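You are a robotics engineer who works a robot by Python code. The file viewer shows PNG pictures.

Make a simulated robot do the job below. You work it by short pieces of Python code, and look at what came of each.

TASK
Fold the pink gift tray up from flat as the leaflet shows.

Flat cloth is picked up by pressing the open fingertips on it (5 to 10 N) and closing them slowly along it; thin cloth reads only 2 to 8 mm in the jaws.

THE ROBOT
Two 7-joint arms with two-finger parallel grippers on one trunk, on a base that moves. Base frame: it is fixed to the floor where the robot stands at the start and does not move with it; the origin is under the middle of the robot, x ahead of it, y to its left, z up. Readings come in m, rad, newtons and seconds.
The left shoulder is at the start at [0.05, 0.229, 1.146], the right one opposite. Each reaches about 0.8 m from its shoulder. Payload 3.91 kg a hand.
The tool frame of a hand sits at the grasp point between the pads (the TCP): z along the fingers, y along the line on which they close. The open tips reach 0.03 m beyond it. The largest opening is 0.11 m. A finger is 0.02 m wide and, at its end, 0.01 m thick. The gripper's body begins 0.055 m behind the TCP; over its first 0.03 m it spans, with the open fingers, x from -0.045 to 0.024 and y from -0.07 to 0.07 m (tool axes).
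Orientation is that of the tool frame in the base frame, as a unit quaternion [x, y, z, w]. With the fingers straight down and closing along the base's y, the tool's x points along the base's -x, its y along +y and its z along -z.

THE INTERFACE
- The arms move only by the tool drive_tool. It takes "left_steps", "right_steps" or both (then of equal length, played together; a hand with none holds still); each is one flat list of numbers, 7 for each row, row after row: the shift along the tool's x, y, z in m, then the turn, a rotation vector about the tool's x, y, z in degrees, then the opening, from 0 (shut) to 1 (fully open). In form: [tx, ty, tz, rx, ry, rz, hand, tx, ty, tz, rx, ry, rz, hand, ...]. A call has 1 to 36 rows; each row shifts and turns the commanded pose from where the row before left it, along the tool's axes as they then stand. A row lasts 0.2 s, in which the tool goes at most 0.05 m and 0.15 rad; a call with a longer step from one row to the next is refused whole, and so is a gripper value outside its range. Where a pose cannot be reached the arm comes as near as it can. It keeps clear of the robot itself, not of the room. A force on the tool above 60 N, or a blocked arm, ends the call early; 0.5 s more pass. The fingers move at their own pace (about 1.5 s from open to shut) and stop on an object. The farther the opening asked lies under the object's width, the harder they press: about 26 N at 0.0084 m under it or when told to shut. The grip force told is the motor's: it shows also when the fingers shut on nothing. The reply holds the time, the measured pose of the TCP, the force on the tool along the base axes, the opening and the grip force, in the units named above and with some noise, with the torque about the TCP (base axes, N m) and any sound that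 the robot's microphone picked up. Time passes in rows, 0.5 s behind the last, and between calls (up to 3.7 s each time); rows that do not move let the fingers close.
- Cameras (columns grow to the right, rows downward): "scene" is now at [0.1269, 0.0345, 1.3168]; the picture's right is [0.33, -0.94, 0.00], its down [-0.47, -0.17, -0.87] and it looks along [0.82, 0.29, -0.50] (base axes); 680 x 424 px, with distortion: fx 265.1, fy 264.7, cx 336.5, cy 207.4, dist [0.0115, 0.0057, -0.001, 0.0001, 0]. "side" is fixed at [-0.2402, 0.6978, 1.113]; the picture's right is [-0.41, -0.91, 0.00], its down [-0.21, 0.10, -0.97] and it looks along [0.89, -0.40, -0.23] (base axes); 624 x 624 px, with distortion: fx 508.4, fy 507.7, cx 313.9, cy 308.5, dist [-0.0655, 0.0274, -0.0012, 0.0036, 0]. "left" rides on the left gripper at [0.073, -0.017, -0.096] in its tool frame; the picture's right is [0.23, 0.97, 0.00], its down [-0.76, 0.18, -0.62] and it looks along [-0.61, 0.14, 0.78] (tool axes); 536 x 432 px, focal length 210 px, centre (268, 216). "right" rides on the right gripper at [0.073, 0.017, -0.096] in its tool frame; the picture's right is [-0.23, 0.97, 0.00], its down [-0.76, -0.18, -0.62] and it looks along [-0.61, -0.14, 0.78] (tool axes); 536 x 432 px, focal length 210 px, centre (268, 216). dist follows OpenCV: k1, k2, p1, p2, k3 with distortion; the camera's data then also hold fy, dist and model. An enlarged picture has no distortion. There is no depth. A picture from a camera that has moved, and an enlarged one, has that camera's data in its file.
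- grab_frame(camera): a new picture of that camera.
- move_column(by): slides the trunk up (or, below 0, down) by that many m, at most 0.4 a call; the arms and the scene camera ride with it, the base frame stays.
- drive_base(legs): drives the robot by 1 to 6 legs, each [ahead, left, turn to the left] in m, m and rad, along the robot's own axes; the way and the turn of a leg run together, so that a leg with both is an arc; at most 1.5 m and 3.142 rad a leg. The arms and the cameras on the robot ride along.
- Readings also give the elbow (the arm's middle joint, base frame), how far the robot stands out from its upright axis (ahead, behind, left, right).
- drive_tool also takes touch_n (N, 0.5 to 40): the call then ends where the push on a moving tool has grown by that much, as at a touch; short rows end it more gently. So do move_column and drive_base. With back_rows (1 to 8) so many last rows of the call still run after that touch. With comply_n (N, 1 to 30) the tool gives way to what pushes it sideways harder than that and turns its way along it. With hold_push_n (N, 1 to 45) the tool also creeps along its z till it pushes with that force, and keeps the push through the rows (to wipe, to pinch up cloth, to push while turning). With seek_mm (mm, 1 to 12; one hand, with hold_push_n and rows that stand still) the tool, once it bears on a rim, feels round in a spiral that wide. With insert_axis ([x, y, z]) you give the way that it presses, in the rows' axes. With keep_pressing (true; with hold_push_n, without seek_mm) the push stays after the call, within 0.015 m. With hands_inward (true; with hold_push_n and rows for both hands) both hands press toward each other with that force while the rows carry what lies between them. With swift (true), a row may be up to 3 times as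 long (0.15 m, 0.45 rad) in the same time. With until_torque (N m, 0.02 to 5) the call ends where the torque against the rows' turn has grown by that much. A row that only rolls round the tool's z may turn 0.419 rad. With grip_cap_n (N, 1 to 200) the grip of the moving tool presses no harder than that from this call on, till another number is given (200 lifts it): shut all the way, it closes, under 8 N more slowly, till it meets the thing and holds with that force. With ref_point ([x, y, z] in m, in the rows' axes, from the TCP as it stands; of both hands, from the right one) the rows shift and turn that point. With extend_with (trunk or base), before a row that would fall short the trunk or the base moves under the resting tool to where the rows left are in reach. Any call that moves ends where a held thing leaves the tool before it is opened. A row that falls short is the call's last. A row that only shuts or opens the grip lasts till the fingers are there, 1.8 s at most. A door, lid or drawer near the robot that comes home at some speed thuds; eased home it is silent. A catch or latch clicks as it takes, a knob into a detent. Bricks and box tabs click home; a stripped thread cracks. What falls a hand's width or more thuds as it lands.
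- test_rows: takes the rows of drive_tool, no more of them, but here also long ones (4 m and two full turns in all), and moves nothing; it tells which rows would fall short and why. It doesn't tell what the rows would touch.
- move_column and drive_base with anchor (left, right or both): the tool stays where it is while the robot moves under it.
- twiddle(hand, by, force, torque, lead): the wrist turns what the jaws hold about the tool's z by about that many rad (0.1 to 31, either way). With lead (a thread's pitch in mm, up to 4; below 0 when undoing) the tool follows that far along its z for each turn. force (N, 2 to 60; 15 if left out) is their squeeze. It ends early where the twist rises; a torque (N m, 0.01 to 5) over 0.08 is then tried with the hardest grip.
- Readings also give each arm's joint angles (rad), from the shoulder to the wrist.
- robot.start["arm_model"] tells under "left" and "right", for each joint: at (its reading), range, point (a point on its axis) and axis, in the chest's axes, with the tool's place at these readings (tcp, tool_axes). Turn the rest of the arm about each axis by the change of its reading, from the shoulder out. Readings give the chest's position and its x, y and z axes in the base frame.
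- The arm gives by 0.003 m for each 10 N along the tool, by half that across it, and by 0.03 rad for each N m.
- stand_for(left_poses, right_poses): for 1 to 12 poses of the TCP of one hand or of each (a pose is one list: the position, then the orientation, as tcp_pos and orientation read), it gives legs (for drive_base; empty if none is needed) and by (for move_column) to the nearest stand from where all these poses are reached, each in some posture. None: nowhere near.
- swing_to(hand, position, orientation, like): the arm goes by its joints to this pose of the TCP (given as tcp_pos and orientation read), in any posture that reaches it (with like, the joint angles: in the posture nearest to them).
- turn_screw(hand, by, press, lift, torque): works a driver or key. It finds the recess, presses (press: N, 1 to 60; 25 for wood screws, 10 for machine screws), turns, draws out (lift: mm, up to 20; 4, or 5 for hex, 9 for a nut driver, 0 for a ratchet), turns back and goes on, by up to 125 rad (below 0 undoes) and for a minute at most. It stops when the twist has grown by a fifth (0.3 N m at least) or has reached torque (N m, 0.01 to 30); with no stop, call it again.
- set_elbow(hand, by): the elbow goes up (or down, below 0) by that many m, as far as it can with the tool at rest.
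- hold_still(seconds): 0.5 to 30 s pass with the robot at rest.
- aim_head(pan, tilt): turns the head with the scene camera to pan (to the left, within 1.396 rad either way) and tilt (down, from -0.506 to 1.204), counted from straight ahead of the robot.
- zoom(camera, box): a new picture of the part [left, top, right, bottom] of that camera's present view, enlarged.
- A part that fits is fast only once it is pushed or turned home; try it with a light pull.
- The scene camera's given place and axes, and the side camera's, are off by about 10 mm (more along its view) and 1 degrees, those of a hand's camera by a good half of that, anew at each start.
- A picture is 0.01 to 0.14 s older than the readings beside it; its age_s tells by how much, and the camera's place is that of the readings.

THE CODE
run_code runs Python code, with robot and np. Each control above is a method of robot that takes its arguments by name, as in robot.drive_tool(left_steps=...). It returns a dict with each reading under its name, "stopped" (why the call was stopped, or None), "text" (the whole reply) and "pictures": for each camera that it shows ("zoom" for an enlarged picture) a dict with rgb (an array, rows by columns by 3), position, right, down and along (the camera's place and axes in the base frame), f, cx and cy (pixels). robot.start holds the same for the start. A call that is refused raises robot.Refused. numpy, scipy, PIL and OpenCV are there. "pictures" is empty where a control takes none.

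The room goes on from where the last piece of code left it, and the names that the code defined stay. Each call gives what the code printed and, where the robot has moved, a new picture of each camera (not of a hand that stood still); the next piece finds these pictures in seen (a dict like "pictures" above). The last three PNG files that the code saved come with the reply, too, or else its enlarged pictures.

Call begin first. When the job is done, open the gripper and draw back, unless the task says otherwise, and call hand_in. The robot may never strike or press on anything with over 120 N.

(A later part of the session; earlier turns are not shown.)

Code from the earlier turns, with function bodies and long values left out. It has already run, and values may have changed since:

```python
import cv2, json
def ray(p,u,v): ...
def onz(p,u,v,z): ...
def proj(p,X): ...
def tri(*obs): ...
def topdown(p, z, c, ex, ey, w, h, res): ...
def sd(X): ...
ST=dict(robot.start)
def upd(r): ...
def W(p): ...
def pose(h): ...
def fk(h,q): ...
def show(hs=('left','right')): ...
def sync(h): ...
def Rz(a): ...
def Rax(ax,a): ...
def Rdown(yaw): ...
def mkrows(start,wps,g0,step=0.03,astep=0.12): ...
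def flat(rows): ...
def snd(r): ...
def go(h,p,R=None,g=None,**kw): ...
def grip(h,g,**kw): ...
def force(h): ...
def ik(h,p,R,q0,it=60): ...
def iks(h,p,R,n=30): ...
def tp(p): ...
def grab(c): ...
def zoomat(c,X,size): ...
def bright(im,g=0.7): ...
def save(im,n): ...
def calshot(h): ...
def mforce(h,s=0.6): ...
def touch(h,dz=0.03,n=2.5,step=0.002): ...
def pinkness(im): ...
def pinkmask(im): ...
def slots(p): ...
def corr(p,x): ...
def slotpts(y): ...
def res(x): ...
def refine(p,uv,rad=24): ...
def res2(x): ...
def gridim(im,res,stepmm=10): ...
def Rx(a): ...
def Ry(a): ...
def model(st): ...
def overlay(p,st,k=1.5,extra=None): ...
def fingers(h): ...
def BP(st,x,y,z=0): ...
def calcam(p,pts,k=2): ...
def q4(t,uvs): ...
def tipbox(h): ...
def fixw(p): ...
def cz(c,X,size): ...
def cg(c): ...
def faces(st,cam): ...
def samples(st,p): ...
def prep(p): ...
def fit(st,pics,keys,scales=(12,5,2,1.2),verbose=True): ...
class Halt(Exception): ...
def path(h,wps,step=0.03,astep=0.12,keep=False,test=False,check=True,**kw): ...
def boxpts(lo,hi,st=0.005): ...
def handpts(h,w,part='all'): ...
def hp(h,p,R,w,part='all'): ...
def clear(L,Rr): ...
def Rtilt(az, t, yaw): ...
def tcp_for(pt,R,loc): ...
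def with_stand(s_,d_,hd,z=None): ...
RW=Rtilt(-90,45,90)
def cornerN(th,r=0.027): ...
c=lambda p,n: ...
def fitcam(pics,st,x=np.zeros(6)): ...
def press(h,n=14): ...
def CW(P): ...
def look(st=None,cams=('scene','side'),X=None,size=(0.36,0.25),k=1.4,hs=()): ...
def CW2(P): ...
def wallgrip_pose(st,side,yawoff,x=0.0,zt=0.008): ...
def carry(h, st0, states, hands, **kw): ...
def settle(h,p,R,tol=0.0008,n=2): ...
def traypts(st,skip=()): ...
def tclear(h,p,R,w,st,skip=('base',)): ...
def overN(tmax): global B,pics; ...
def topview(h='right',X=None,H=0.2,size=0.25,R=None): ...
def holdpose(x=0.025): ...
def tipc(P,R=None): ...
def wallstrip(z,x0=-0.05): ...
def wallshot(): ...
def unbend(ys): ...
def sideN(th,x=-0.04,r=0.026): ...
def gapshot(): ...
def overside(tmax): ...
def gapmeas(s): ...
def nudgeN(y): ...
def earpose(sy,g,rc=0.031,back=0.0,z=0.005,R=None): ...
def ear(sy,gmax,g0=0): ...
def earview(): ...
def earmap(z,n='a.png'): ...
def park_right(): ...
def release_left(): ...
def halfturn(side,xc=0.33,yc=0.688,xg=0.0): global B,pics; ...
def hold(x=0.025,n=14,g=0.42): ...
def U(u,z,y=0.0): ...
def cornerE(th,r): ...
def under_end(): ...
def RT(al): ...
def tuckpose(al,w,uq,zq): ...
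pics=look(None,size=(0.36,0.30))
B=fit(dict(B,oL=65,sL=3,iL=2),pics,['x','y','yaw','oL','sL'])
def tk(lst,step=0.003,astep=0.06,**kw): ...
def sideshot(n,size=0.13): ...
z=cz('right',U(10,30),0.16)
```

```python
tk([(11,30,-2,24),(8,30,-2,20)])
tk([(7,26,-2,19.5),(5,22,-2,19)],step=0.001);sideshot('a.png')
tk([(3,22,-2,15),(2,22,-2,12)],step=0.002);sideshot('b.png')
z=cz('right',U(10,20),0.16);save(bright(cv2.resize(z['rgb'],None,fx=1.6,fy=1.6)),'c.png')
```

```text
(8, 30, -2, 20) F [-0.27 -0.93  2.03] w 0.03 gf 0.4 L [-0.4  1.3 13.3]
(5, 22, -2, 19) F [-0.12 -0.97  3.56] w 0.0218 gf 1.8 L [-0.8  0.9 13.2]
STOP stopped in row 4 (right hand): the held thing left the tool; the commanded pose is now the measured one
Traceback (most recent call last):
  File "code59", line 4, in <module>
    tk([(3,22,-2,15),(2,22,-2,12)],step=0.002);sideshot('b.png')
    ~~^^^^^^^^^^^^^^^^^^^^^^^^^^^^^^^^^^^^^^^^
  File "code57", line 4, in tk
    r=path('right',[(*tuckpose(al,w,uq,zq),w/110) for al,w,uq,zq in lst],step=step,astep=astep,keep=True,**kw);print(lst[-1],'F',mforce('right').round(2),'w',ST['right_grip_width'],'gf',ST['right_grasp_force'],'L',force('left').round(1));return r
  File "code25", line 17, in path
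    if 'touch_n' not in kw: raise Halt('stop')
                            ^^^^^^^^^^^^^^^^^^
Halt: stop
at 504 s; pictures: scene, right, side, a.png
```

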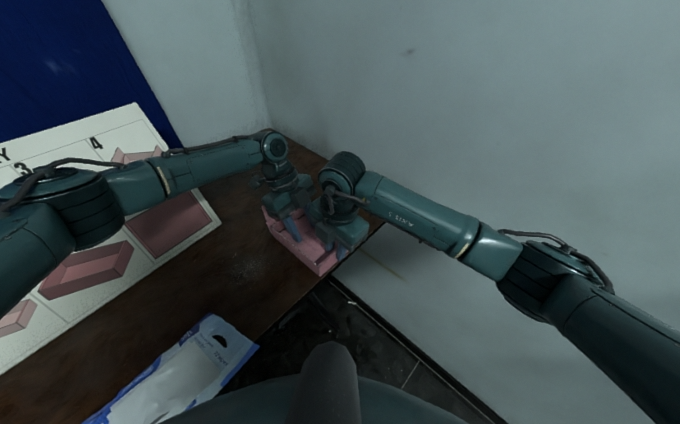

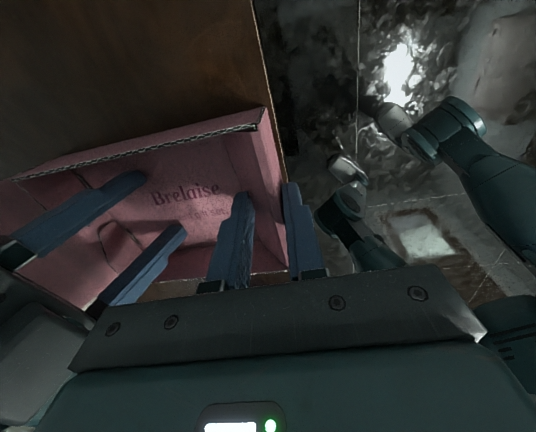

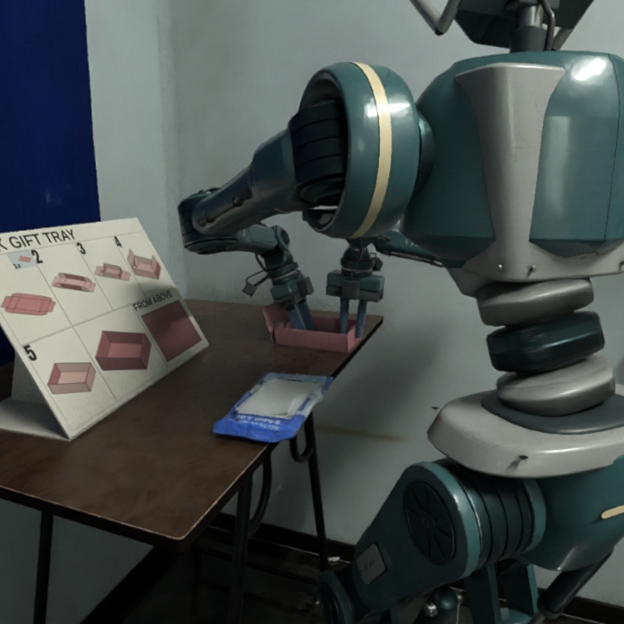

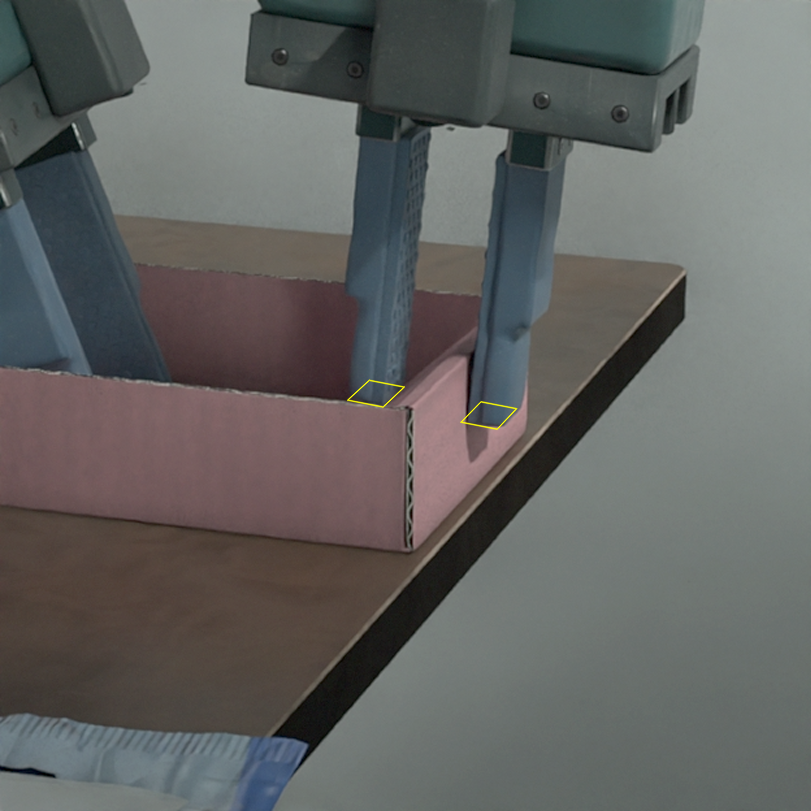

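```python
def where():
    p,R=pose('right');w=ST['right_grip_width'];Q=p+R@[0,w/2,0.03];d=Rz(B['yaw']).T@(Q-U(0,0))*1000
    print('Q u,y,z',d.round(1),'al',round(float(np.degrees(np.arcsin((Rz(B['yaw']).T@R[:,2])[0]))),1),'w',w,'gf',ST['right_grasp_force'],'F',force('right').round(1));return d
where();sideshot('b.png')
z=cz('right',U(10,20),0.16);save(bright(cv2.resize(z['rgb'],None,fx=1.8,fy=1.8)),'c.png')
z=cz('left',U(10,15),0.14);save(bright(cv2.resize(z['rgb'],None,fx=1.5,fy=1.5)),'a.png')
```

```text
Q u,y,z [-1.  -2.  17.8] al 3.7 w 0.0217 gf 1.9 F [-0.6 -0.6 -0.5]
at 504 s; pictures: b.png, c.png, a.png
```

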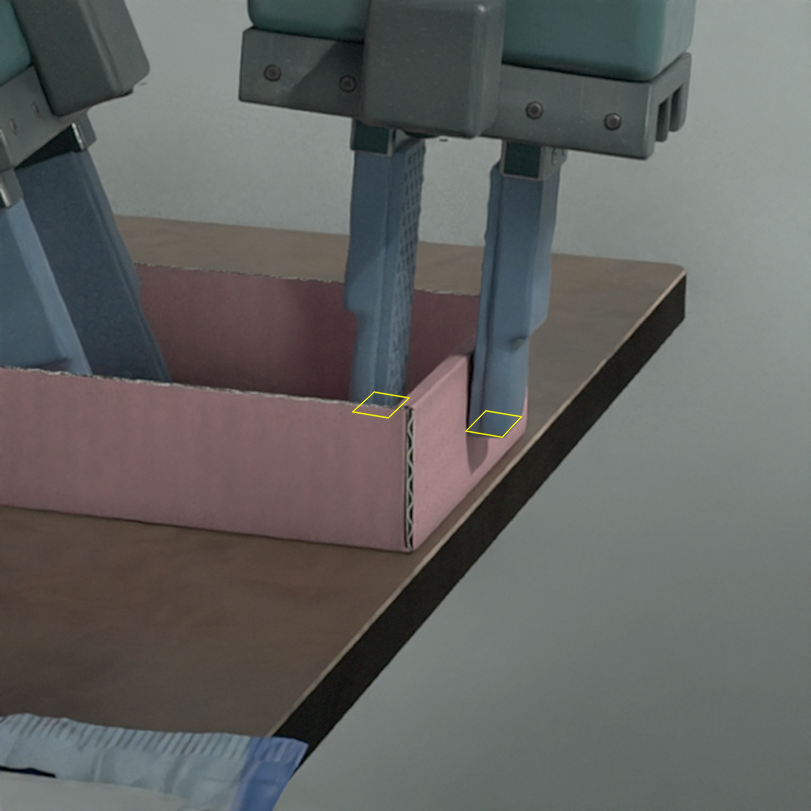

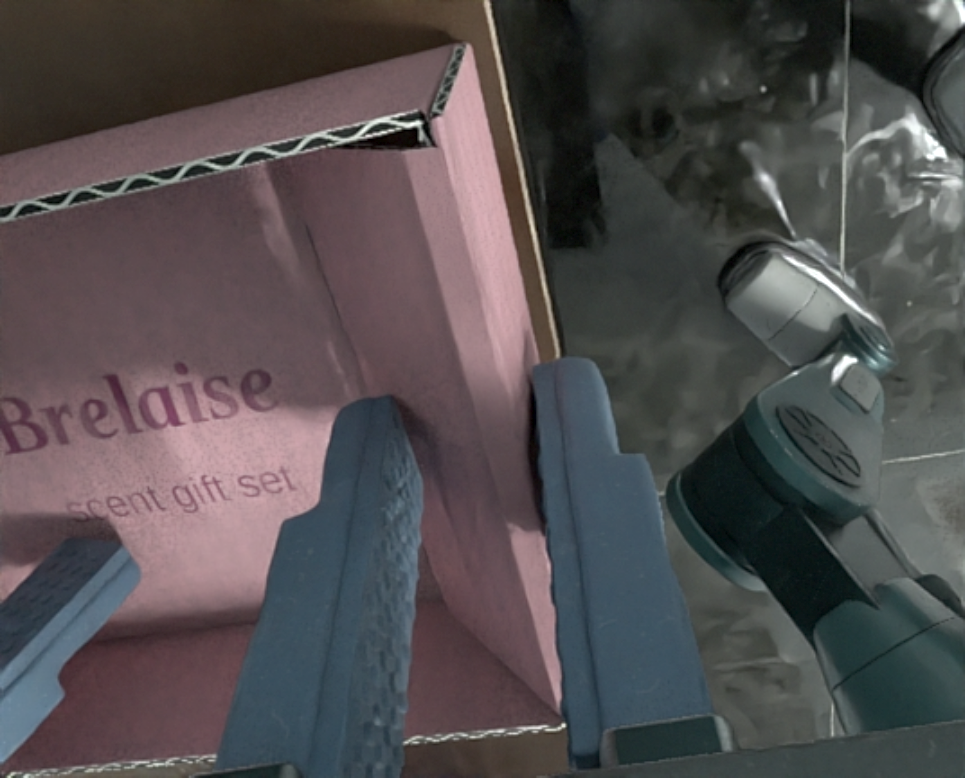

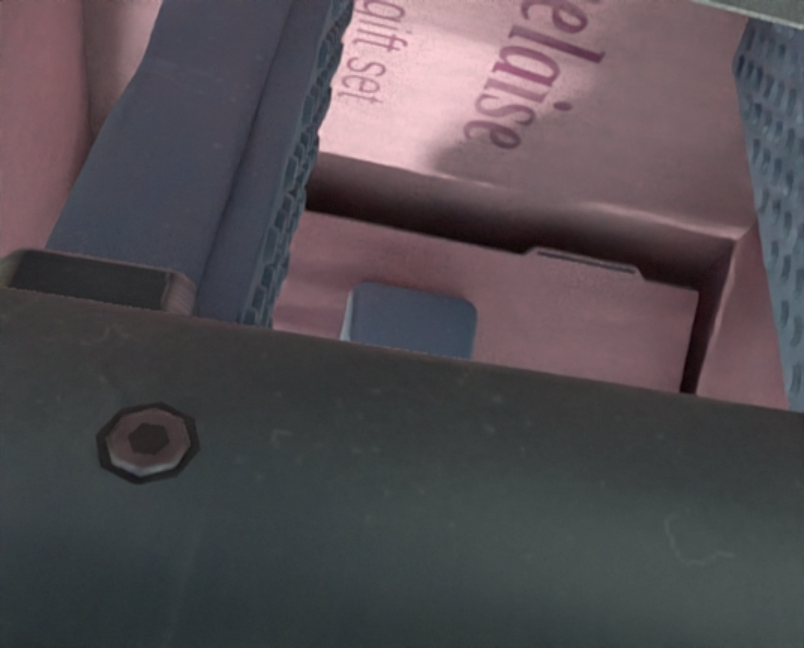

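```python
def tk(lst,step=0.003,astep=0.06,**kw):
    for t in lst:
        for tries in range(4):
            try:
                al,w,uq,zq=t;r=path('right',[(*tuckpose(al,w,uq,zq),w/110)],step=step,astep=astep,keep=True,**kw);break
            except Halt as e:
                if 'held thing' not in str(ST.get('stopped')): raise
    f=mforce('right');snd(ST);print(lst[-1],'F',f.round(2),'L',force('left').round(1),end=' ');where();return r
r=tk([(2,18,-2,15)],step=0.0015,grip_cap_n=15)
r=tk([(1,18,-2,12),(0,14,-1.7,11)],step=0.0015)
z=cz('right',U(10,20),0.16);save(bright(cv2.resize(z['rgb'],None,fx=1.8,fy=1.8)),'c.png')
z=cz('left',U(10,10),0.14);save(bright(cv2.resize(z['rgb'],None,fx=1.5,fy=1.5)),'a.png');sideshot('b.png');print(r['text'])
```

```text
(2, 18, -2, 15) F [ 2.31 -0.96  2.75] L [-1.   0.8 14. ] Q u,y,z [ 0.7 -0.3 16.1] al 1.9 w 0.0188 gf 2.0 F [ 1.  -0.3  2.5]
STOP stopped in row 3 (right hand): the held thing left the tool; the commanded pose is now the measured one
(0, 14, -1.7, 11) F [0.18 1.21 2.99] L [-0.8  2.  13.7] Q u,y,z [-0.6 -1.9 13.7] al 0.3 w 0.0157 gf 3.2 F [0.8 1.2 3.5]
t: 507.6
left_tcp_pos: [0.7399, 0.288, 0.8118]
left_orientation: [0.887, 0.421, -0.173, 0.084]
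left_contact_force: [-0.1, 1.8, 15.4]
left_still pressing with: 14
left_ft_torque: [0.15, 0.14, 0.0]
left_grip_width: 0.047
left_grasp_force: 0.3
left_joint angles: [1.251, 0.365, -1.503, 1.033, 1.73, -1.368, -1.592]
left_elbow: [0.5549, 0.5268, 1.0506]
right_tcp_pos: [0.665, 0.2087, 0.8251]
right_orientation: [0.927, -0.374, 0.002, -0.003]
right_contact_force: [1.2, 0.6, 2.4]
right_ft_torque: [0.06, -0.04, 0.02]
right_grip_width: 0.0157
right_grasp_force: 4.3
right_joint angles: [0.983, 0.126, -1.175, 1.407, -2.208, 1.73, 1.817]
right_elbow: [0.5024, -0.0412, 0.9776]
right joints allow a turn about the tool's z of: [1.571, -4.887]
trunk travel left (down, up): [-0.362, 0.141]
robot x, y, heading: [0.2063, 0.2265, -0.059]
stands out: [0.625, 0.295, 0.386, 0.316]
chest position: [0.2049, 0.2268, 1.1428]
chest axes: [[0.9983, -0.059, 0.0014], [0.059, 0.9983, 0.0001], [-0.0014, 0.0, 1.0]]
head pan, tilt: [0.051, 0.799]
at 508 s; pictures: scene, right, side, c.png, a.png, b.png
```

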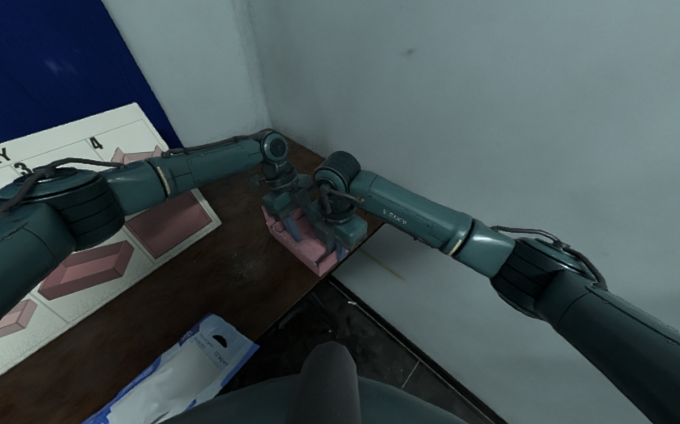

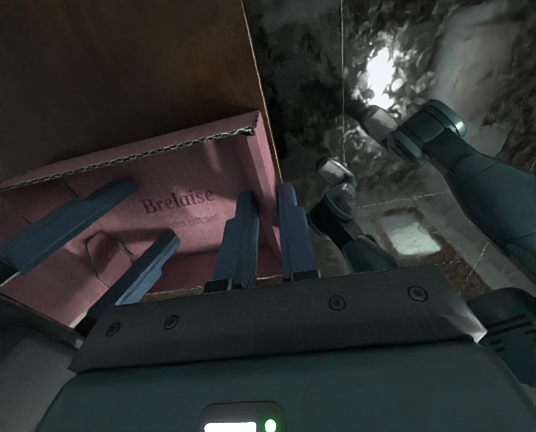

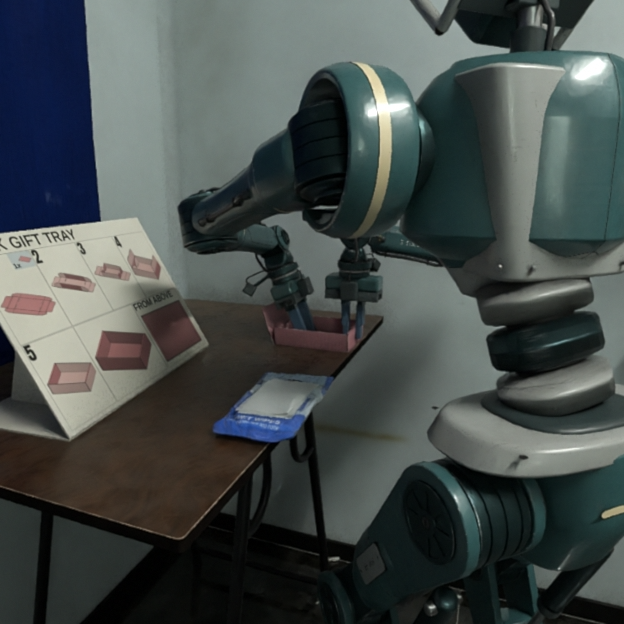

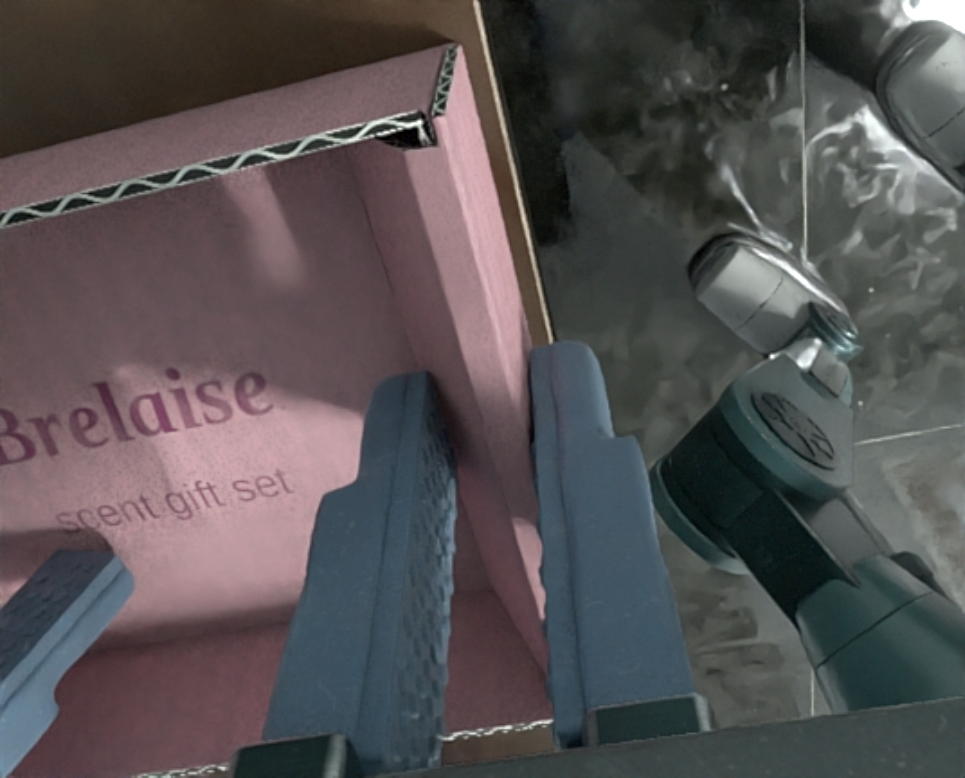

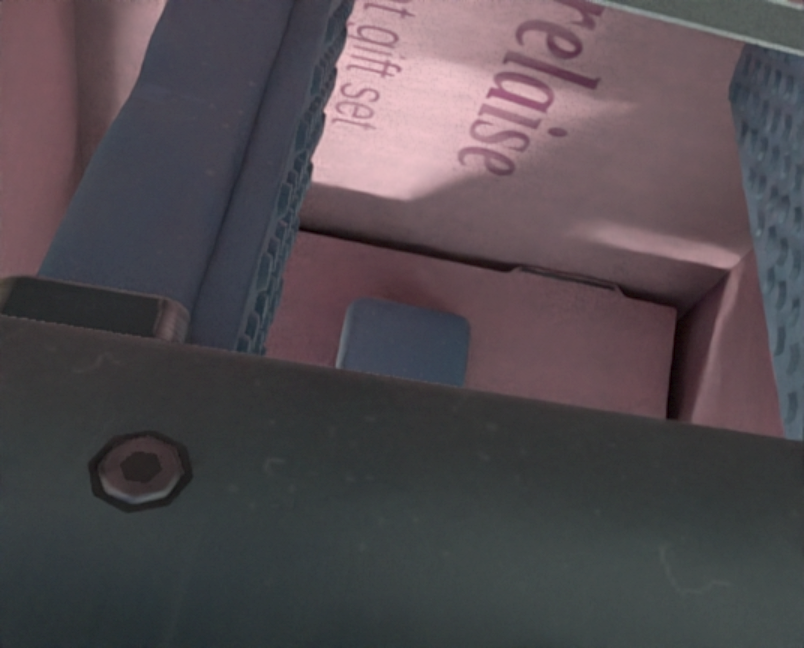

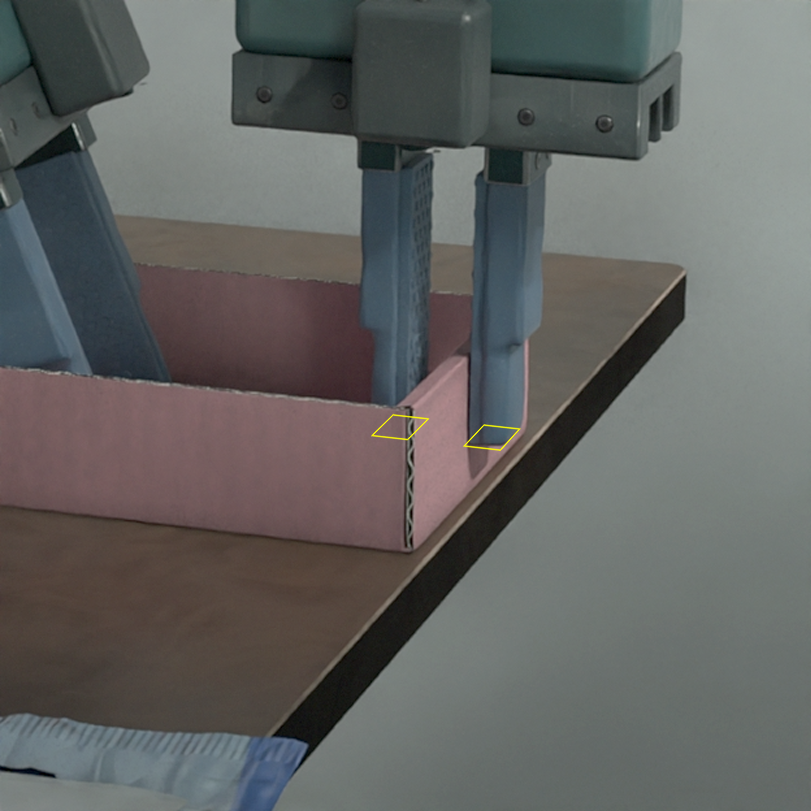

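```python
def pinch(w,wc,uq,zq,**kw):
    try: r=path('right',[(*tuckpose(0,w,uq,zq),wc/110,3)],step=0.001,keep=True,**kw)
    except Halt as e:
        if 'held thing' not in str(ST.get('stopped')): raise
    t=ST['text'];f=mforce('right');print('pinch',w,wc,'F',f.round(2),'L',force('left').round(1),end=' ');where()
    print([l for l in (t+'\n'+ST['text']).split('\n') if not l.startswith(('left_','right_','t:','trunk','robot x','stands','chest','head','right joints'))])
pinch(11.5,9,-2,11.5)
z=cz('left',U(10,10),0.14);save(bright(cv2.resize(z['rgb'],None,fx=1.5,fy=1.5)),'a.png')
pinch(8,3,-2,11.5)
z=cz('right',U(10,20),0.16);save(bright(cv2.resize(z['rgb'],None,fx=1.8,fy=1.8)),'c.png')
z=cz('left',U(10,10),0.14);save(bright(cv2.resize(z['rgb'],None,fx=1.5,fy=1.5)),'b.png')
```

```text
pinch 11.5 9 F [-0.47  0.81  4.77] L [ 0.3  1.6 14.3] Q u,y,z [-1.  -1.2 14.8] al 0.6 w 0.0144 gf 13.6 F [-0.6  1.2  5.8]
[]
pinch 8 3 F [-0.46  4.64  2.13] L [-0.6  0.9 14.9] Q u,y,z [-1.  -1.9 13.6] al 1.0 w 0.0138 gf 14.3 F [0.7 4.3 2.1]
[]
at 511 s; pictures: scene, side, a.png, c.png, b.png
```

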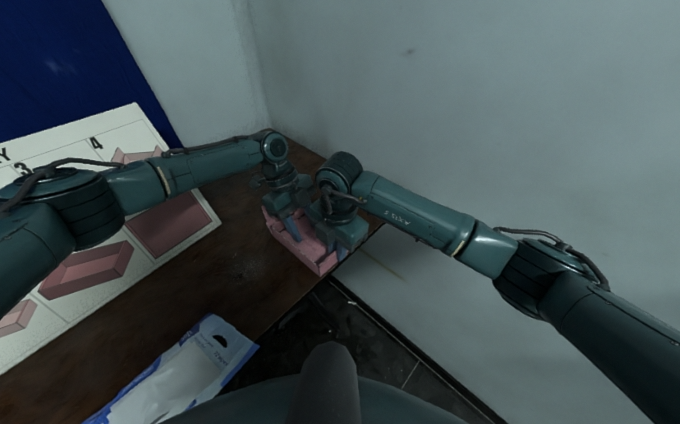

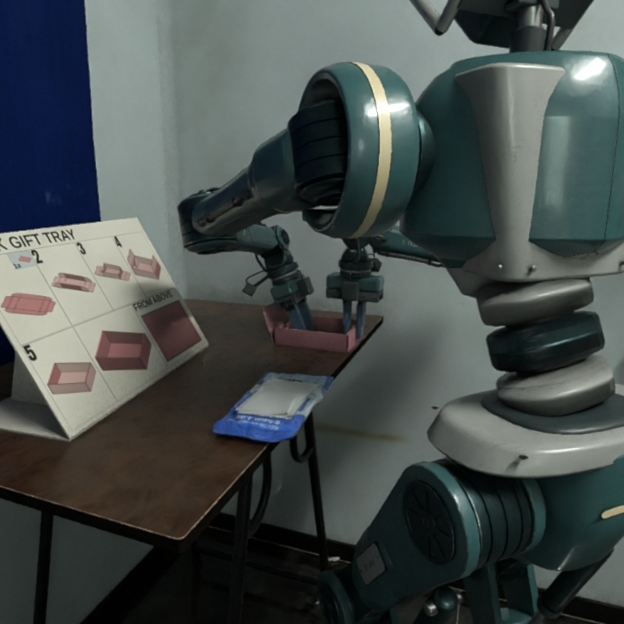

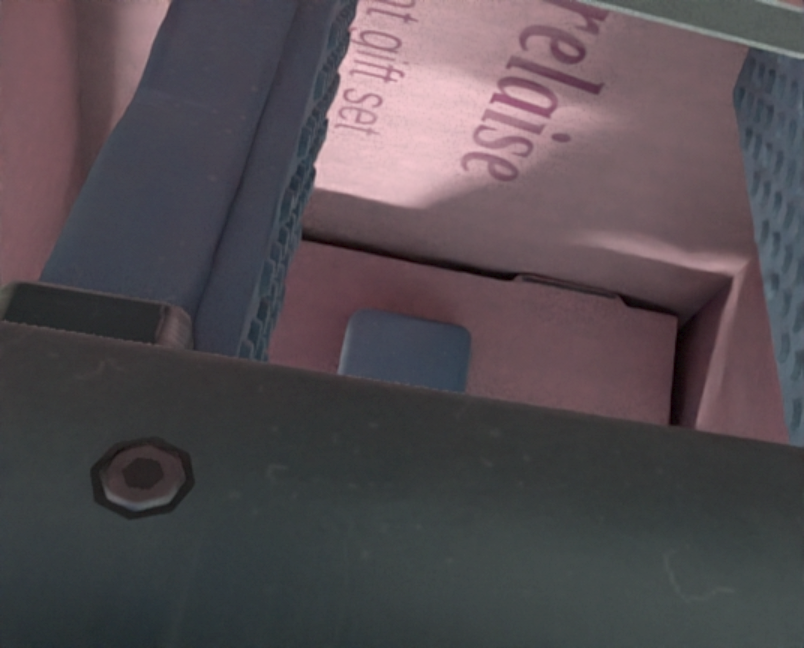

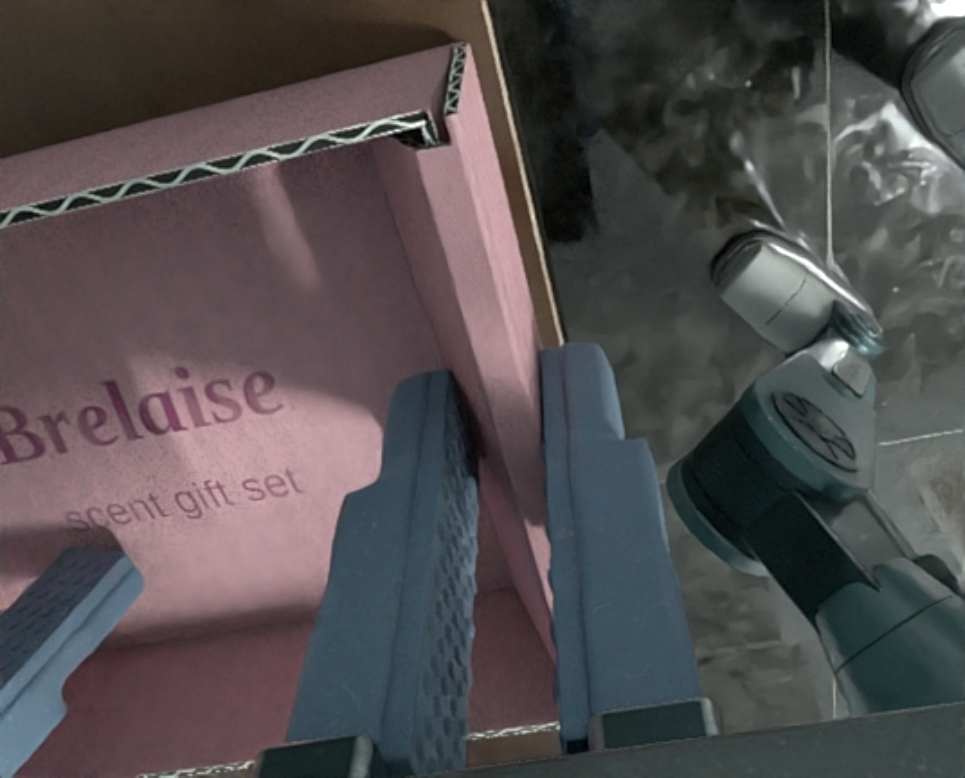

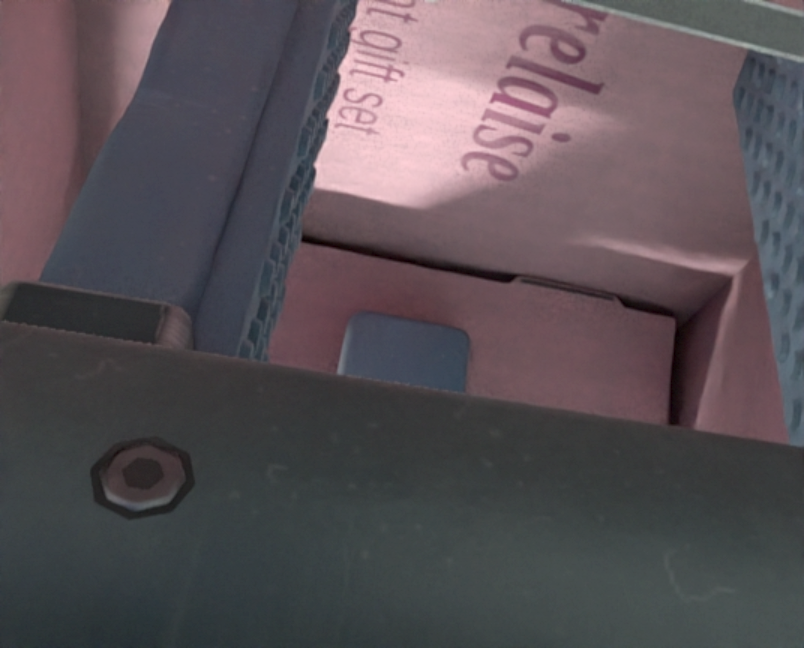

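```python
pinch(15,15,-1.5,12)
pinch(20,20,-1.8,11.5)
r=tk([(0,20,-1.8,8),(0,20,-1.8,5)],step=0.0015)
z=cz('left',U(10,10),0.14);save(bright(cv2.resize(z['rgb'],None,fx=1.5,fy=1.5)),'a.png')
z=cz('right',U(10,20),0.16);save(bright(cv2.resize(z['rgb'],None,fx=1.8,fy=1.8)),'c.png');sideshot('b.png')
```

```text
pinch 15 15 F [ 0.68 -2.22  1.4 ] L [-0.9  0.4 14.1] Q u,y,z [-1.4 -2.3 13.4] al 0.0 w 0.0156 gf 1.7 F [ 0.9 -2.2  1. ]
[]
pinch 20 20 F [ 0.26 -1.64  0.2 ] L [-0.6  0.2 13.6] Q u,y,z [-1.5 -1.  12.2] al -0.1 w 0.0203 gf 1.2 F [ 0.5 -2.3 -0.1]
[]
(0, 20, -1.8, 5) F [-0.03 -1.1   1.28] L [-0.6 -0.6 13.7] Q u,y,z [-1.6 -0.8  7. ] al 0.0 w 0.0198 gf 0.8 F [ 0.3 -1.3  1.5]
at 518 s; pictures: scene, right, side, a.png, c.png, b.png
```

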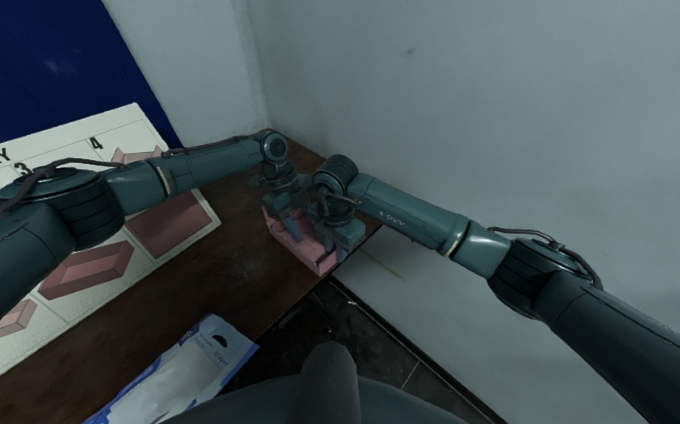

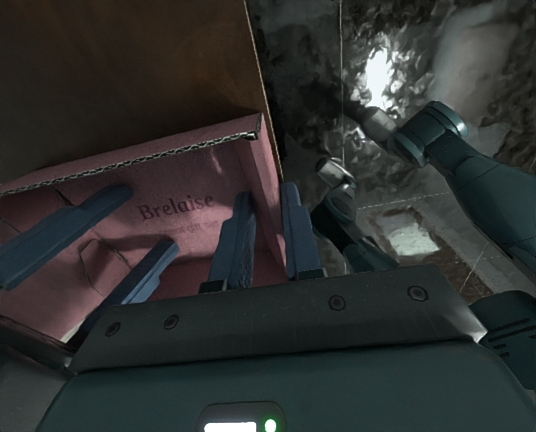

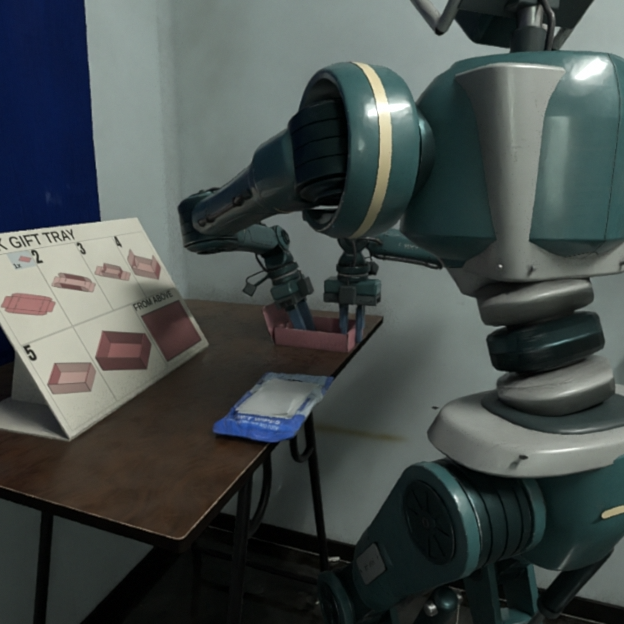

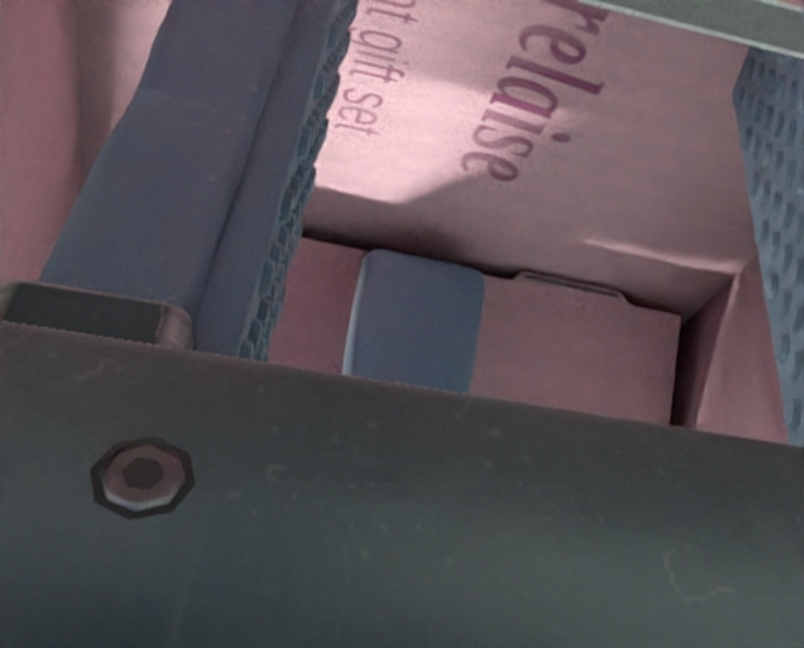

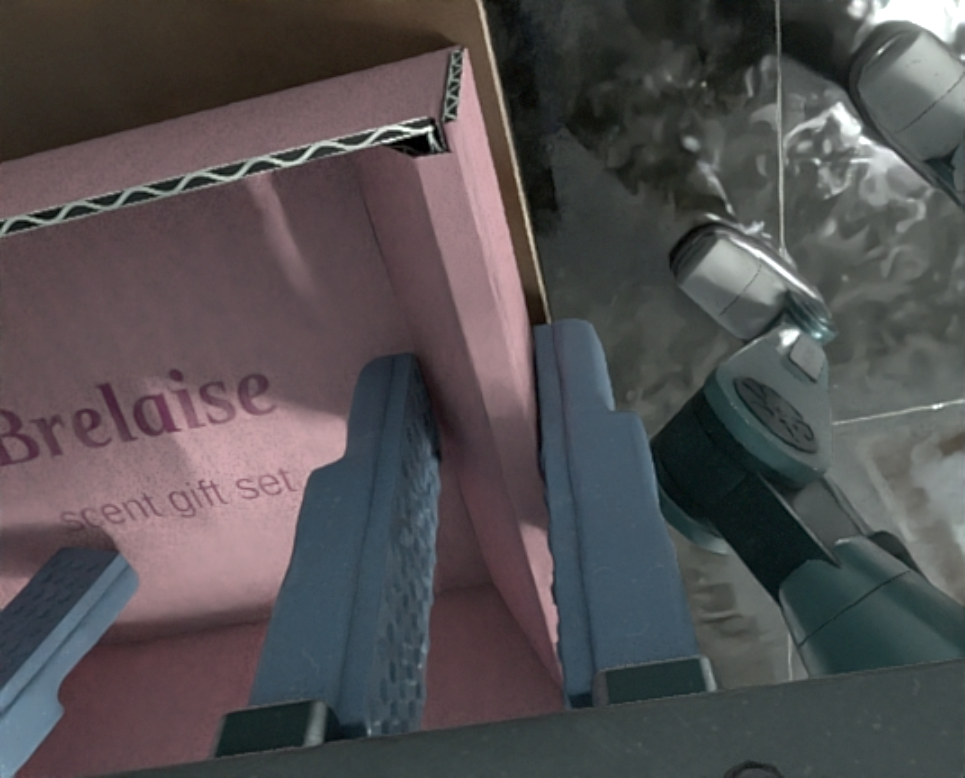

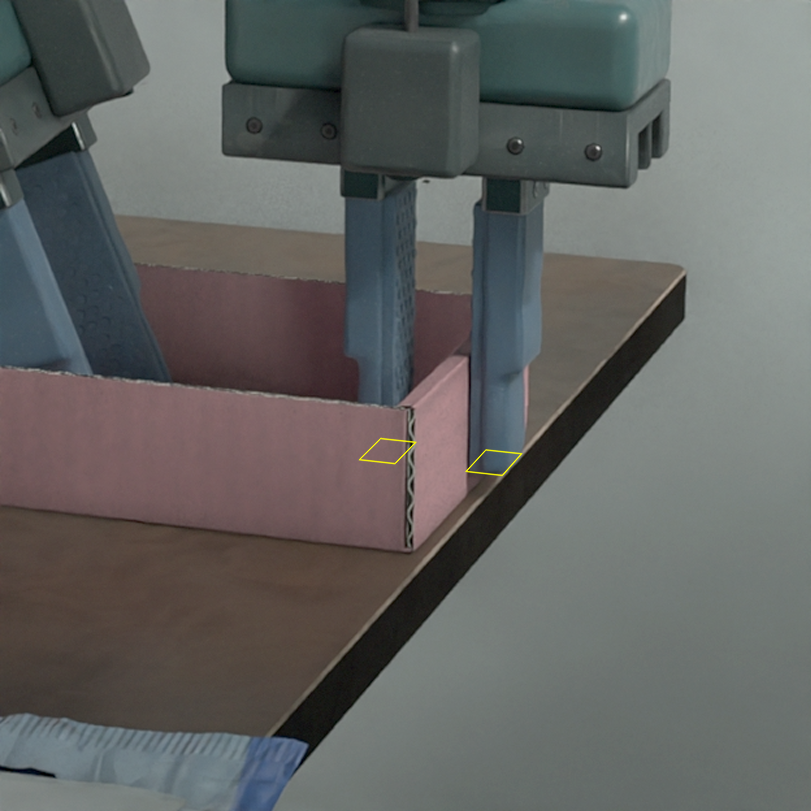

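```python
def pinch(w,wc,uq,zq,al=0,**kw):
    try: r=path('right',[(*tuckpose(al,w,uq,zq),wc/110,4)],step=0.001,keep=True,**kw)
    except Halt as e:
        if 'held thing' not in str(ST.get('stopped')): raise
    t=ST['text'];f=mforce('right');print('pinch',w,wc,'F',f.round(2),'L',force('left').round(1),end=' ');where()
    print([l for l in (t+'\n'+ST['text']).split('\n') if not l.startswith(('left_','right_','t:','trunk','robot x','stands','chest','head','right joints'))])
pinch(16.5,14,-1.5,5,1,grip_cap_n=18)
pinch(14,10,-1.5,5.5,5)
z=cz('left',U(10,10),0.14);save(bright(cv2.resize(z['rgb'],None,fx=1.5,fy=1.5)),'a.png')
z=cz('right',U(10,20),0.16);save(bright(cv2.resize(z['rgb'],None,fx=1.8,fy=1.8)),'c.png');sideshot('b.png')
```

```text
pinch 16.5 14 F [ 1.41 -1.37  1.63] L [-0.1  0.2 13.4] Q u,y,z [-1.4 -0.9  5.8] al 1.3 w 0.0156 gf 7.4 F [ 0.5 -1.4  1.3]
[]
pinch 14 10 F [-0.64 -5.39  2.05] L [ 0.1  0.4 14.1] Q u,y,z [-0.9 -2.   6.5] al 4.7 w 0.0127 gf 8.6 F [-0.4 -5.4  1.5]
[]
at 522 s; pictures: scene, right, side, a.png, c.png, b.png
```

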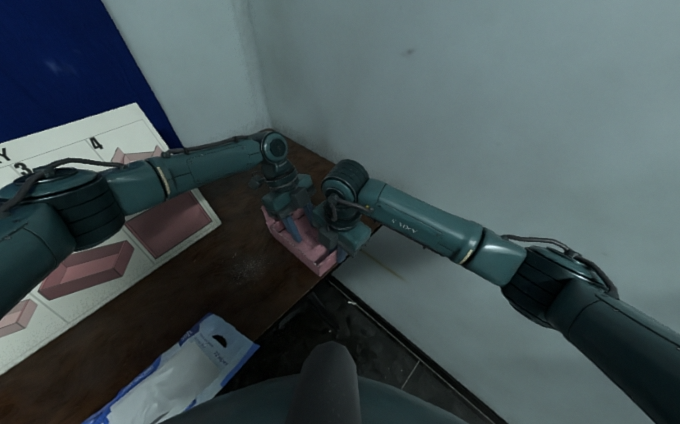

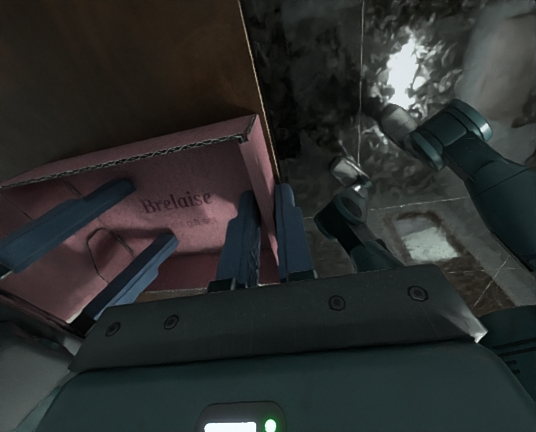

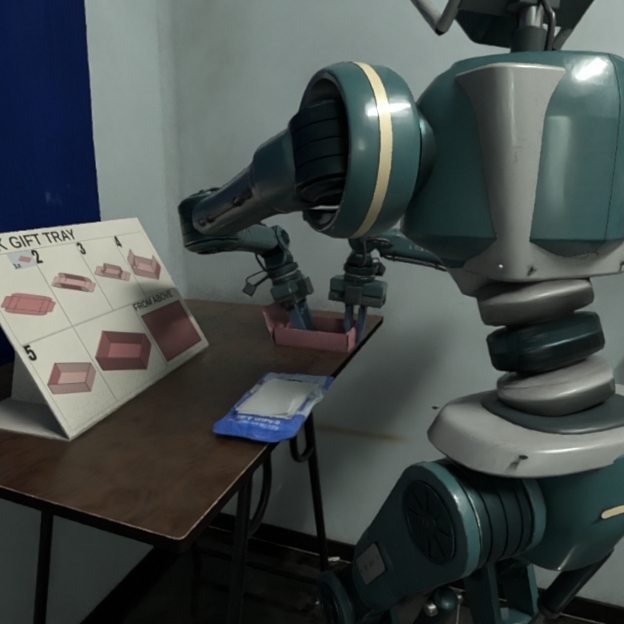

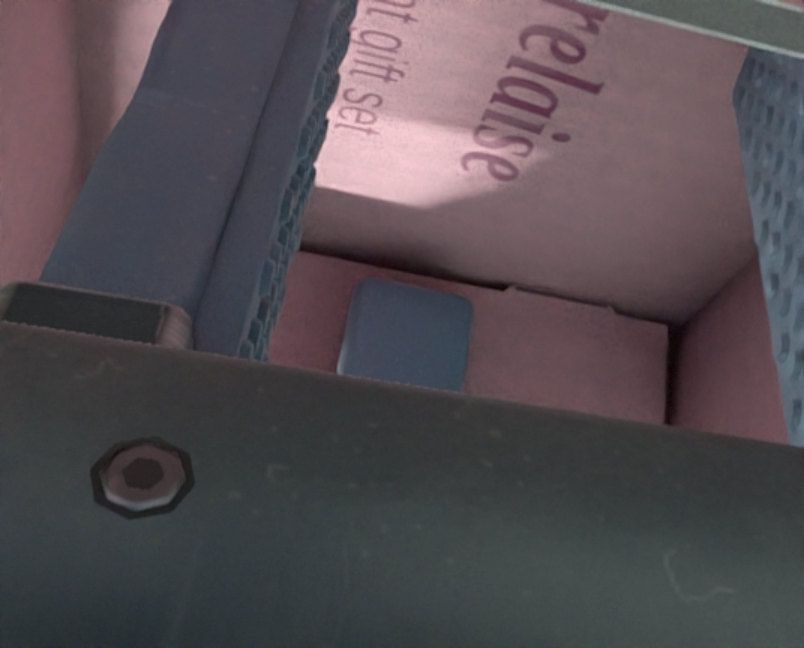

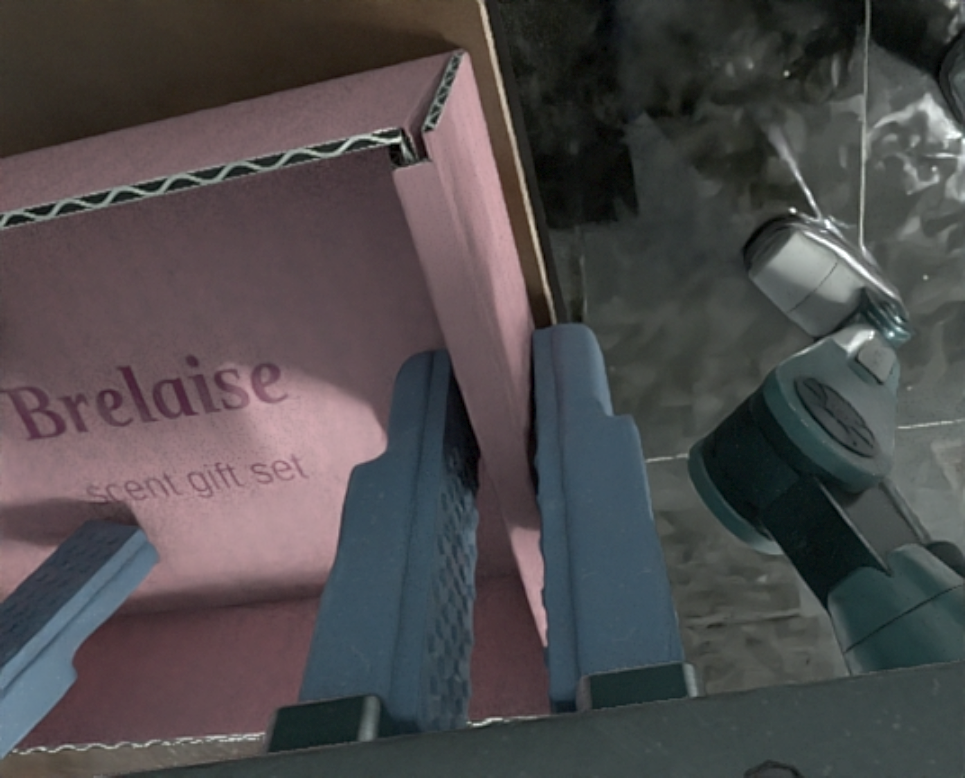

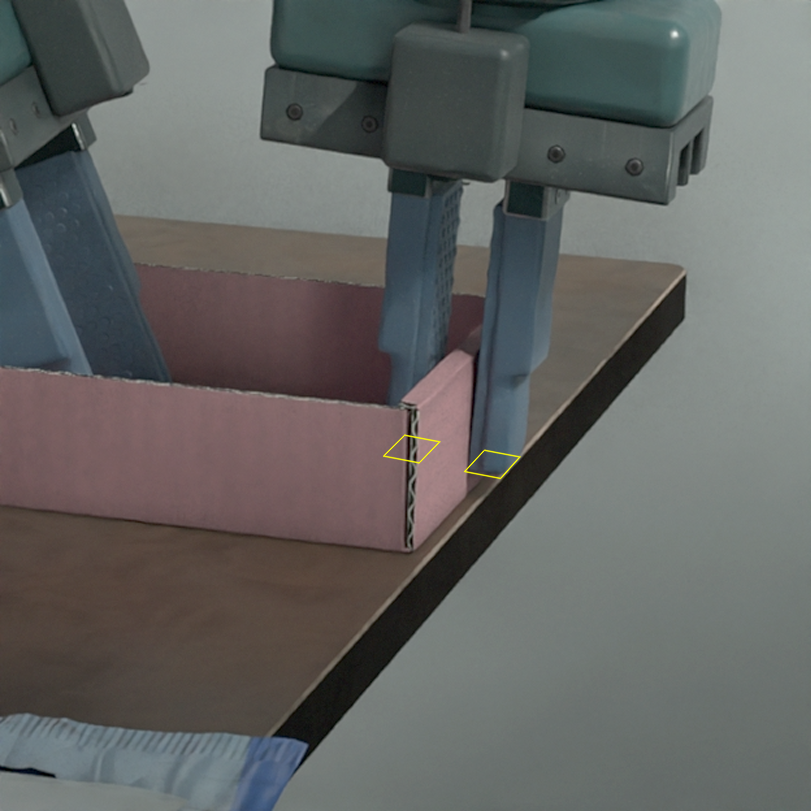

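```python
pinch(9.5,5,-1.5,5.5,3)
z=cz('left',U(10,10),0.14);save(bright(cv2.resize(z['rgb'],None,fx=1.5,fy=1.5)),'a.png')
pinch(7.5,1.5,-1.5,5.5,0.5)
z=cz('left',U(10,10),0.14);save(bright(cv2.resize(z['rgb'],None,fx=1.5,fy=1.5)),'b.png')
z=cz('right',U(10,20),0.16);save(bright(cv2.resize(z['rgb'],None,fx=1.8,fy=1.8)),'c.png')
```

```text
pinch 9.5 5 F [0.89 1.06 1.48] L [-0.4  0.1 14.6] Q u,y,z [-0.6 -2.5  6.6] al 3.1 w 0.0094 gf 13.4 F [1.3 0.  1.4]
[]
pinch 7.5 1.5 F [-0.77 -1.44  0.76] L [-0.6  0.4 14. ] Q u,y,z [-0.7 -2.4  6.7] al 0.5 w 0.0066 gf 14.2 F [-1.  -2.5  0.4]
[]
at 526 s; pictures: scene, right, side, a.png, b.png, c.png
```

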